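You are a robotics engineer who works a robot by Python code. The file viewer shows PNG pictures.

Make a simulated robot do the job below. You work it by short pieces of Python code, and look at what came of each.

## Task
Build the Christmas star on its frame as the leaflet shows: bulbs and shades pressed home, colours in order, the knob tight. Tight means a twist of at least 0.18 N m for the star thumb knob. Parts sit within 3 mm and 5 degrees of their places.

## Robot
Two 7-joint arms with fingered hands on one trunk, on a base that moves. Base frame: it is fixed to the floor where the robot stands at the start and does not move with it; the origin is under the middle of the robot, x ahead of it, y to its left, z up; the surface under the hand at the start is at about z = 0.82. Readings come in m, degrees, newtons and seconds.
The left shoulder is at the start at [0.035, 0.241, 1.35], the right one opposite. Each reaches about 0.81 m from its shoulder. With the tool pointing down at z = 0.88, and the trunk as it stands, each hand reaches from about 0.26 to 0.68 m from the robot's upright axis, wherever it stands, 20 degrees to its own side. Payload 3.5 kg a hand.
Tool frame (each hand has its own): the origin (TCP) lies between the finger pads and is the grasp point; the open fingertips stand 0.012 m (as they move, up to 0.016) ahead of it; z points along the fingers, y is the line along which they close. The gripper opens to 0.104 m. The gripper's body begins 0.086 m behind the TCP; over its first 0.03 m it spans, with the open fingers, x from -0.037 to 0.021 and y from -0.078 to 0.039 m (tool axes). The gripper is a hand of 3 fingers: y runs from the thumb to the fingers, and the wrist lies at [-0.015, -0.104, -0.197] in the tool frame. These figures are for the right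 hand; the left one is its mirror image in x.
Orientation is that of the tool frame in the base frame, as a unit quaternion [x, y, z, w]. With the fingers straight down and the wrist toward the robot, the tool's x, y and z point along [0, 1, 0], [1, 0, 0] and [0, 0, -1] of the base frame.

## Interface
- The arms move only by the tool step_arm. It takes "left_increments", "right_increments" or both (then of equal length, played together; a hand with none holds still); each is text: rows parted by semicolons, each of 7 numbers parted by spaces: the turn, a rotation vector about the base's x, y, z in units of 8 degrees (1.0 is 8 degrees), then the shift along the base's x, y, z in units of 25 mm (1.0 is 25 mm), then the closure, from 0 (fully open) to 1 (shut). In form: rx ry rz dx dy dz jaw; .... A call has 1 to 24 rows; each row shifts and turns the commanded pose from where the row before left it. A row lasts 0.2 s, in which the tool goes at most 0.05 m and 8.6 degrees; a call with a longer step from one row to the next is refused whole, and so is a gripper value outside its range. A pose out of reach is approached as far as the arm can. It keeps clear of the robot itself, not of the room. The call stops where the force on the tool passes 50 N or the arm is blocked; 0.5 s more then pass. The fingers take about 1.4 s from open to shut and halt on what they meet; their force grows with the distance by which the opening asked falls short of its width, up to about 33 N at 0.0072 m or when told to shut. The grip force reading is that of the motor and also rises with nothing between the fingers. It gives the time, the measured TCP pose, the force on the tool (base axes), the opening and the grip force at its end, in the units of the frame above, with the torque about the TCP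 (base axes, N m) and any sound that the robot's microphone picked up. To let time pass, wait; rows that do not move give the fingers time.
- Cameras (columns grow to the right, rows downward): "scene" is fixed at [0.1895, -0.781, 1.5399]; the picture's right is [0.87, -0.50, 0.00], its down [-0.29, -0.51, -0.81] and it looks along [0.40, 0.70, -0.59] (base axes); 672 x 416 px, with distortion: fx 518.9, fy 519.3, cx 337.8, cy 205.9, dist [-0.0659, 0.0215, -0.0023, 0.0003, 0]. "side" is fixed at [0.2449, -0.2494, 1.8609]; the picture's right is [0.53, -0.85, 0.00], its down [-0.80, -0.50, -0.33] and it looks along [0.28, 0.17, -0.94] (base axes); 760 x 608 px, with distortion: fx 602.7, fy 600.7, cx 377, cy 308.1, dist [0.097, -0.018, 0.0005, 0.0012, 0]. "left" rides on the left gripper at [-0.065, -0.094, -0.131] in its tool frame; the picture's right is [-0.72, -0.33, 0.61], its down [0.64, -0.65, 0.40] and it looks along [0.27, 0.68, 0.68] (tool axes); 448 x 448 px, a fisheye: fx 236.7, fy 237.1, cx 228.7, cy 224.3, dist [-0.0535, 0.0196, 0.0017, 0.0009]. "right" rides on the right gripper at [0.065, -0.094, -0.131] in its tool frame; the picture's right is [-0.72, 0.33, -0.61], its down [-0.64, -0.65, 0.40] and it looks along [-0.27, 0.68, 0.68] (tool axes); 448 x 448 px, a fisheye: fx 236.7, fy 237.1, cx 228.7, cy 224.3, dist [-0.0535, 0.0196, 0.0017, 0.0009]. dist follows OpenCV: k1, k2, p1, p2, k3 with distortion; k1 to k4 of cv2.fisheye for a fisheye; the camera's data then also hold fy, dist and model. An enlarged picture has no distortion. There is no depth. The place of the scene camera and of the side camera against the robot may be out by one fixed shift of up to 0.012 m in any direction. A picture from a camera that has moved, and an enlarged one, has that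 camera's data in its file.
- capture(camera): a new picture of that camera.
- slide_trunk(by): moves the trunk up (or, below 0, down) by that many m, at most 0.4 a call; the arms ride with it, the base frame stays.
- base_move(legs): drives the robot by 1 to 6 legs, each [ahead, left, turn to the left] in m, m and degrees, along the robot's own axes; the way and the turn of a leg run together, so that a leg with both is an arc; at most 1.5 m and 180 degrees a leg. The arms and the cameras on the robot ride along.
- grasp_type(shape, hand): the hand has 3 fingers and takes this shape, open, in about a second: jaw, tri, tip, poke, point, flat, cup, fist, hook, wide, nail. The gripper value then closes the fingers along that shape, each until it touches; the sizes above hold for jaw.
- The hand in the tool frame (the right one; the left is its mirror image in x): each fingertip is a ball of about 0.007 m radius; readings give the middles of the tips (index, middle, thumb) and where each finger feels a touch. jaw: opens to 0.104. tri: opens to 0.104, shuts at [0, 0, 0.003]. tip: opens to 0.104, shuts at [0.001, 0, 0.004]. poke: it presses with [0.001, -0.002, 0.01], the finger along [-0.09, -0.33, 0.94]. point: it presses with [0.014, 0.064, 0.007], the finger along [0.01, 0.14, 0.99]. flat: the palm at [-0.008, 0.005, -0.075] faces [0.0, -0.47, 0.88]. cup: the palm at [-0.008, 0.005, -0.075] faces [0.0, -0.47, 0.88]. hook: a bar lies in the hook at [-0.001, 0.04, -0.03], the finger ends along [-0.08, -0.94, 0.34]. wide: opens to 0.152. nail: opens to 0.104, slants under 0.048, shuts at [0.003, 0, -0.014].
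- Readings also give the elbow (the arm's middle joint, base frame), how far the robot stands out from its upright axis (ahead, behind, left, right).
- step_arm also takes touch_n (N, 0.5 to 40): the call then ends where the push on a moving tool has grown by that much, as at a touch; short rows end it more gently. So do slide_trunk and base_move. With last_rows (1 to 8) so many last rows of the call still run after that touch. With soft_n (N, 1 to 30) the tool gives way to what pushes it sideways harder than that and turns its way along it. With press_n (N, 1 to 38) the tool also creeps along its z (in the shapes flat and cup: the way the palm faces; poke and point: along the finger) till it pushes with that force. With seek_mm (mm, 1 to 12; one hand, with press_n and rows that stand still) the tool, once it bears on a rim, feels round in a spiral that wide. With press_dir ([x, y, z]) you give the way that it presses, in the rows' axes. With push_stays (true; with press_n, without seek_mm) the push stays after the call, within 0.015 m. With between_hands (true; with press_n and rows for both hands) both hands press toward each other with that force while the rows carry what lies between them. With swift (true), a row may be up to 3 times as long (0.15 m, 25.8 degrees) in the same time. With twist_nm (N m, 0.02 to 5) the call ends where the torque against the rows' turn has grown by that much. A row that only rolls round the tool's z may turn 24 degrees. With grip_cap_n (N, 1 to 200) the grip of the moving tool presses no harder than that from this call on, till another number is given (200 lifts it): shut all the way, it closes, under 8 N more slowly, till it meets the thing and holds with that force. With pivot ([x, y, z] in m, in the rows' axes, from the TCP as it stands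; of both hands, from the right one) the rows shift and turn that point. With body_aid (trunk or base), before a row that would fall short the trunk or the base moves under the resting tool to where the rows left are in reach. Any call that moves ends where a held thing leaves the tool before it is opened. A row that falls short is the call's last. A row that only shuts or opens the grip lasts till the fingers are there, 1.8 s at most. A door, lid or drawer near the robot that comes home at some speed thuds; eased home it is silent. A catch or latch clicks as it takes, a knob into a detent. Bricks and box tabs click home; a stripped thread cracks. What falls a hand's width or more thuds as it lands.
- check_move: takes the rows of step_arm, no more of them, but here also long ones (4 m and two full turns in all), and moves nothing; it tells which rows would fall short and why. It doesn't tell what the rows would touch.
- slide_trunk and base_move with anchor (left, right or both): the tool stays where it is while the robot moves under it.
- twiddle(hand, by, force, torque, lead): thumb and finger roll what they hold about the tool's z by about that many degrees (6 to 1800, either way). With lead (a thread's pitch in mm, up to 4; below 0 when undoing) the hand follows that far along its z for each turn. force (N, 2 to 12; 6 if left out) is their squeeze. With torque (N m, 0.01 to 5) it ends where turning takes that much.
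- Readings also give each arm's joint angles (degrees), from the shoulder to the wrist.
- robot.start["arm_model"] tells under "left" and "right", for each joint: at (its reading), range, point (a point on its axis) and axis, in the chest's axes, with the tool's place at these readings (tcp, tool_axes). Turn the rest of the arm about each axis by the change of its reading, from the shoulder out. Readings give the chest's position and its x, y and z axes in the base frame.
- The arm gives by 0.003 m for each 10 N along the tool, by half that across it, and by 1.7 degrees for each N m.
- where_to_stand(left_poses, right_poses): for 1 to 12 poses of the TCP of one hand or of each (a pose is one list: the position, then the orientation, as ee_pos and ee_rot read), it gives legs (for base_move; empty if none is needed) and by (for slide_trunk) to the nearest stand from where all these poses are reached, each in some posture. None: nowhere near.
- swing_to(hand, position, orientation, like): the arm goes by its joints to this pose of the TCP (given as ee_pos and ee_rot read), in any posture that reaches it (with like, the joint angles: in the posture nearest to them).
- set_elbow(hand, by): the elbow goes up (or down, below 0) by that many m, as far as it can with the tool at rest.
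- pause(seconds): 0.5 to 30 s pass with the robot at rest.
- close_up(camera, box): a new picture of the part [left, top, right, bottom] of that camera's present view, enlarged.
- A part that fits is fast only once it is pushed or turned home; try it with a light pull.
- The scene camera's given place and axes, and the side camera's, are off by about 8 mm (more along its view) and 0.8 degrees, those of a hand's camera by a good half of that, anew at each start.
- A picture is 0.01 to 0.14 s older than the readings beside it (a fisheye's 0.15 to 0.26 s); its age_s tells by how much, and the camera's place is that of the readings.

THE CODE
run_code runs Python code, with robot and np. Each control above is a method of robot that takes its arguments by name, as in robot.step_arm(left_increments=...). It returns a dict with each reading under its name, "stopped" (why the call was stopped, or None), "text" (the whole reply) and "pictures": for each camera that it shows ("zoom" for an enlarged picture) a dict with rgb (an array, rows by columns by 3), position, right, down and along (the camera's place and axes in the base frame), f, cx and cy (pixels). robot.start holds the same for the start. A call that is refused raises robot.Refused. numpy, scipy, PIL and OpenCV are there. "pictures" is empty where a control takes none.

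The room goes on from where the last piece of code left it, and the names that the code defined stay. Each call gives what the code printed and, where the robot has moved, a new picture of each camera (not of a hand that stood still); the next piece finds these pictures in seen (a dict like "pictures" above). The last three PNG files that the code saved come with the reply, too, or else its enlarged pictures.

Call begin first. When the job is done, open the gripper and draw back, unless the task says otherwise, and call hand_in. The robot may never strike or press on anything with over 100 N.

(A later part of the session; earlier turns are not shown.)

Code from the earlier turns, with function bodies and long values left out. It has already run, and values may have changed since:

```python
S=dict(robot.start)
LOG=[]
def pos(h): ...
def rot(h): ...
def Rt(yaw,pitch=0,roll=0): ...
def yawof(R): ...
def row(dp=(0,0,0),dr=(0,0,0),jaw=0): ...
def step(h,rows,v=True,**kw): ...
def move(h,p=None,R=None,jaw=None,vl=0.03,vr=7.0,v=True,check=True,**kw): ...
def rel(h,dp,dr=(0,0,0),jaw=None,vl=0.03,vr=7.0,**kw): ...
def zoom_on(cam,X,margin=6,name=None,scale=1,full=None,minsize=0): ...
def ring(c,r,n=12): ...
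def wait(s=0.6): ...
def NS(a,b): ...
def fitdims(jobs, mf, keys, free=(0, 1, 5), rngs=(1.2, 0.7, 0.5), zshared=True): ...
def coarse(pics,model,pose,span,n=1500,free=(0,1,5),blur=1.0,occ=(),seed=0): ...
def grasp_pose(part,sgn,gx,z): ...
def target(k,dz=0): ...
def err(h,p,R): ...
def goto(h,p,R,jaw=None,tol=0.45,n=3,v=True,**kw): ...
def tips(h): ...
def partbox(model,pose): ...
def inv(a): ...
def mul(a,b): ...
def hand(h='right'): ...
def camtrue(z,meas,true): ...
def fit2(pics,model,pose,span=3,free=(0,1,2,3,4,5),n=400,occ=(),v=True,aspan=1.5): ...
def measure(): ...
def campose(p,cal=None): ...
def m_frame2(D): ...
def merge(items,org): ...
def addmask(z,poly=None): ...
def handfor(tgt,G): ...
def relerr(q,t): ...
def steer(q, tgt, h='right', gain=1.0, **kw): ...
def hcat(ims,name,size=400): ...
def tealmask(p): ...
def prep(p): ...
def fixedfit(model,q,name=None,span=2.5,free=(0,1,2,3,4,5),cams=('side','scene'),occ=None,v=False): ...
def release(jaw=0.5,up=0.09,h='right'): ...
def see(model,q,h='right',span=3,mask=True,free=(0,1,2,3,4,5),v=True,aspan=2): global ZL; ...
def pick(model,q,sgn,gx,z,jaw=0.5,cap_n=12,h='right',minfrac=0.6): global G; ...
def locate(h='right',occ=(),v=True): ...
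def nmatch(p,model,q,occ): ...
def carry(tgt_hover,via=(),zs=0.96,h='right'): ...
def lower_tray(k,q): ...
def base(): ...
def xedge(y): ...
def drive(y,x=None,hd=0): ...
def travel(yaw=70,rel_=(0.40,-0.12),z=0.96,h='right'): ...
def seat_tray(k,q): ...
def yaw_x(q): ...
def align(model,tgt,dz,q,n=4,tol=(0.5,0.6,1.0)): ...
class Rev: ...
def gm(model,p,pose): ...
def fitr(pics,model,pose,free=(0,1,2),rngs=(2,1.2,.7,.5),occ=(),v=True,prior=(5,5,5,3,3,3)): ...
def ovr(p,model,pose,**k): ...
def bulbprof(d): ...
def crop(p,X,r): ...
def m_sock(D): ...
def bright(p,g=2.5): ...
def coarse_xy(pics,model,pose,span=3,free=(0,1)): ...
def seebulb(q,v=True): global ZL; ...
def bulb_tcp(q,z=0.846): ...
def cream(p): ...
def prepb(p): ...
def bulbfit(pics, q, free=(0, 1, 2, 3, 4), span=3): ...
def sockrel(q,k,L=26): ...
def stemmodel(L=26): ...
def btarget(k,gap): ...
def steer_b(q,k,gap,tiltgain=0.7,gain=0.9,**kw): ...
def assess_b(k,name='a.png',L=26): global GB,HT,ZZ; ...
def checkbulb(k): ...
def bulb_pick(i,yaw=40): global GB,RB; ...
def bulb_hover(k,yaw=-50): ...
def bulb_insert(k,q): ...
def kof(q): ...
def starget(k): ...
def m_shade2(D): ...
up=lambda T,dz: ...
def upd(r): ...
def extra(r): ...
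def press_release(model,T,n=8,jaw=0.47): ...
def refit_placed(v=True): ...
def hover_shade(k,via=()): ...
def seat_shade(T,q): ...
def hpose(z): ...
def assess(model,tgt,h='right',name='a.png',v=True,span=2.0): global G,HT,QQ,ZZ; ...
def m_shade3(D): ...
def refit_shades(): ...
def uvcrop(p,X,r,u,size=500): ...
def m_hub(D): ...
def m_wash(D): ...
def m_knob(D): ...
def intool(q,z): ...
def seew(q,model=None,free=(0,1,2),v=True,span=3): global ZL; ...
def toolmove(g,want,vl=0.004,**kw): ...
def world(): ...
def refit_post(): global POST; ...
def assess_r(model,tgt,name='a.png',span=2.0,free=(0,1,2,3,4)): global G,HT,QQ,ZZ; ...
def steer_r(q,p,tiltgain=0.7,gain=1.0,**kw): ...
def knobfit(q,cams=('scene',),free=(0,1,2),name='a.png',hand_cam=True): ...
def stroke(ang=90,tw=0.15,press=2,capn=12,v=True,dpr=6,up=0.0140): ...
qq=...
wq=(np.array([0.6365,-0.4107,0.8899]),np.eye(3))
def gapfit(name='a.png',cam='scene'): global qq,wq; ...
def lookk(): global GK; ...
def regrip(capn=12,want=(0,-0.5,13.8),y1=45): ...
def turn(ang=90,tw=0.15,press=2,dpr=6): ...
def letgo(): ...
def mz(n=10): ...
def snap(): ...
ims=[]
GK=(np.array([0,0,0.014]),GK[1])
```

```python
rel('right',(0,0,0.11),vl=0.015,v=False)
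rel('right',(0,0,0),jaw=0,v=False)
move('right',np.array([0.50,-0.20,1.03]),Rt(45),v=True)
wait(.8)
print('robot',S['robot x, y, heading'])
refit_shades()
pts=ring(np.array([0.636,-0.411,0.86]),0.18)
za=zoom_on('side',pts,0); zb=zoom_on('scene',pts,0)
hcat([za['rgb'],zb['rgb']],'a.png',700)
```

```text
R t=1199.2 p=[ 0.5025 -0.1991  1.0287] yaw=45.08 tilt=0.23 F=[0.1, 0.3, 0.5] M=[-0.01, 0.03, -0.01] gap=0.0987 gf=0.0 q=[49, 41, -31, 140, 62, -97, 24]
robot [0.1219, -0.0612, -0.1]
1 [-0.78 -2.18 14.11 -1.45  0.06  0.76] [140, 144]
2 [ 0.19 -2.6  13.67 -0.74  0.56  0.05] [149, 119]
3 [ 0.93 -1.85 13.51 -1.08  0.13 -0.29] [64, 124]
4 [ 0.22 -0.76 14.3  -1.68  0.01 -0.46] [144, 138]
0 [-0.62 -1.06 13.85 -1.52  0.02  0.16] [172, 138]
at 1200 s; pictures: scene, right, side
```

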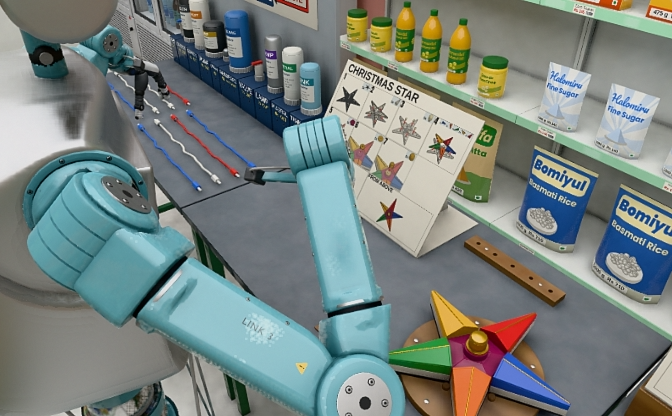

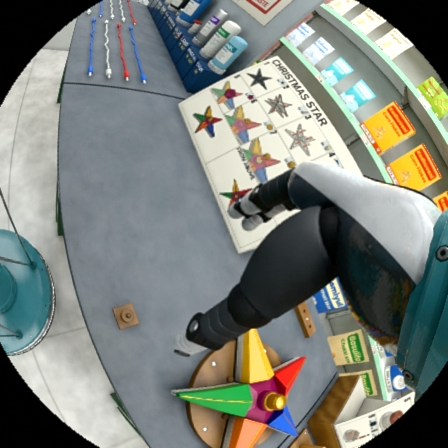

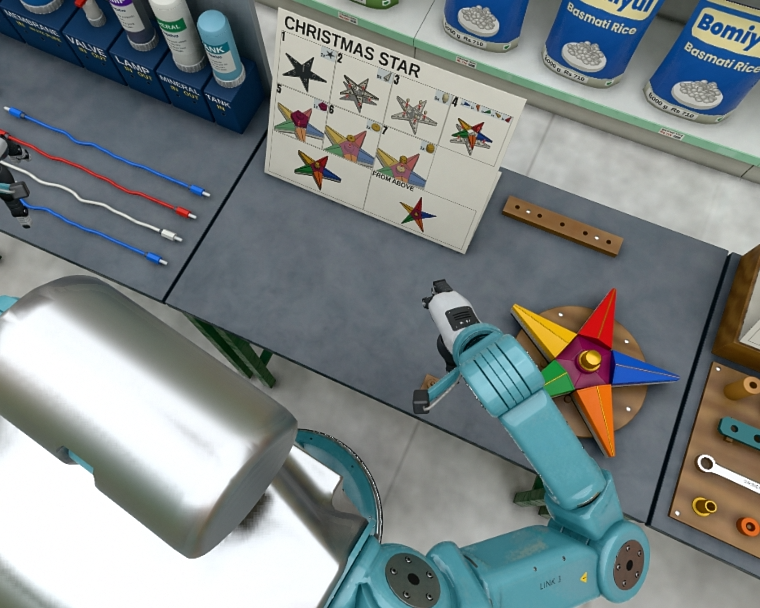

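```python
from PIL import Image
r1=robot.close_up(camera='side',box=[490,275,700,465])
r2=robot.close_up(camera='side',box=[275,100,475,250])
r3=robot.close_up(camera='scene',box=[375,275,585,416])
for n,r in zip(('f1.png','f2.png','f3.png'),(r1,r2,r3)):
    Image.fromarray(np.asarray(r['pictures']['zoom']['rgb']).astype(np.uint8)).save(n)
print([ (e['t'],e['heard']) for e in LOG if e.get('heard')])
```

```text
[(332.6, 'snap'), (378.8, 'snap'), (424.1, 'snap'), (467.0, 'snap'), (509.0, 'snap'), (558.5, 'snap'), (603.4, 'snap'), (652.8, 'snap'), (700.0, 'snap'), (747.5, 'snap')]
at 1200 s; pictures: f1.png, f2.png, f3.png
```

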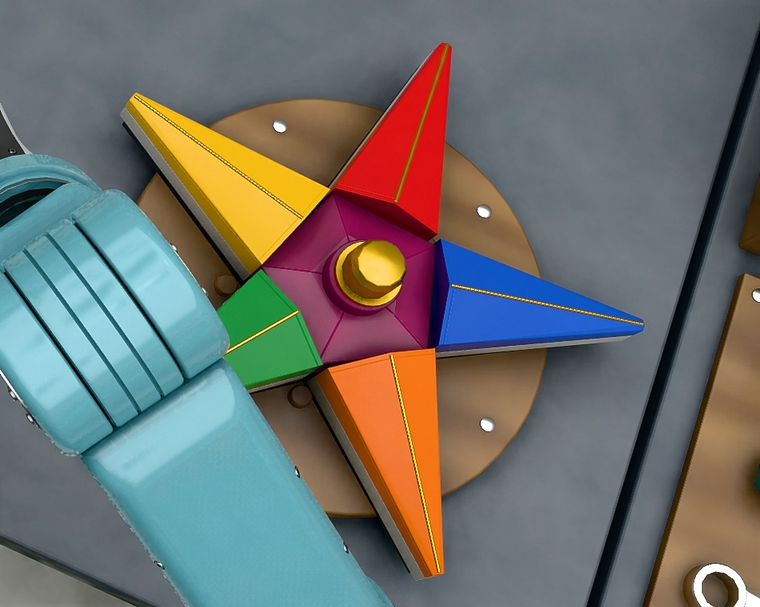

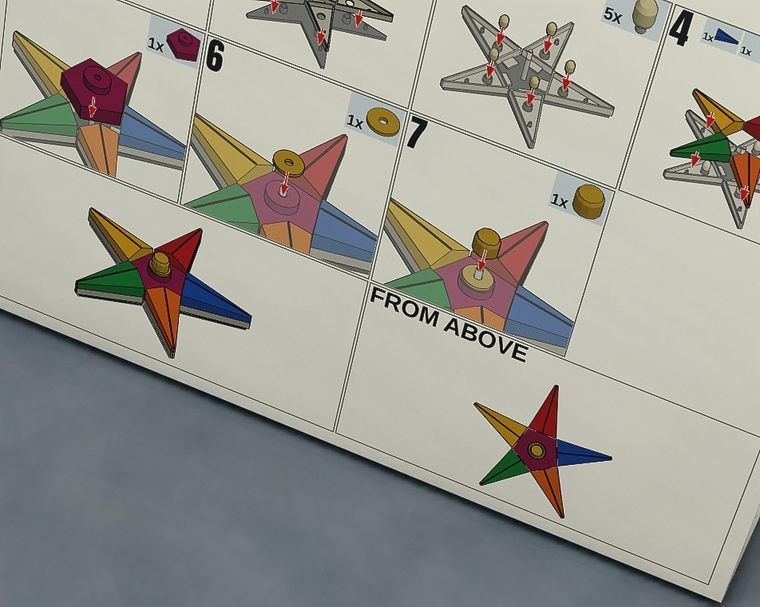

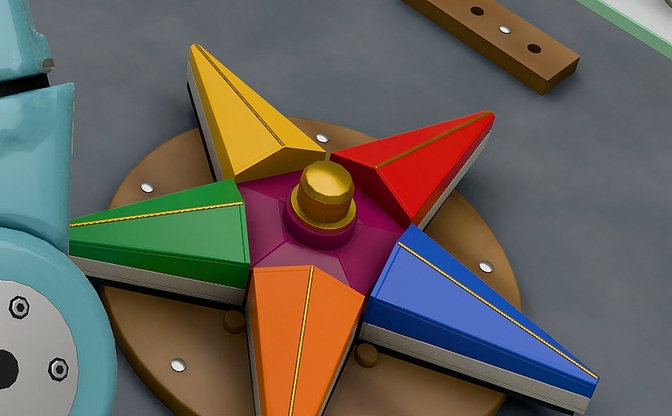

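Request:
hand_in()

```text
Handed in.
```

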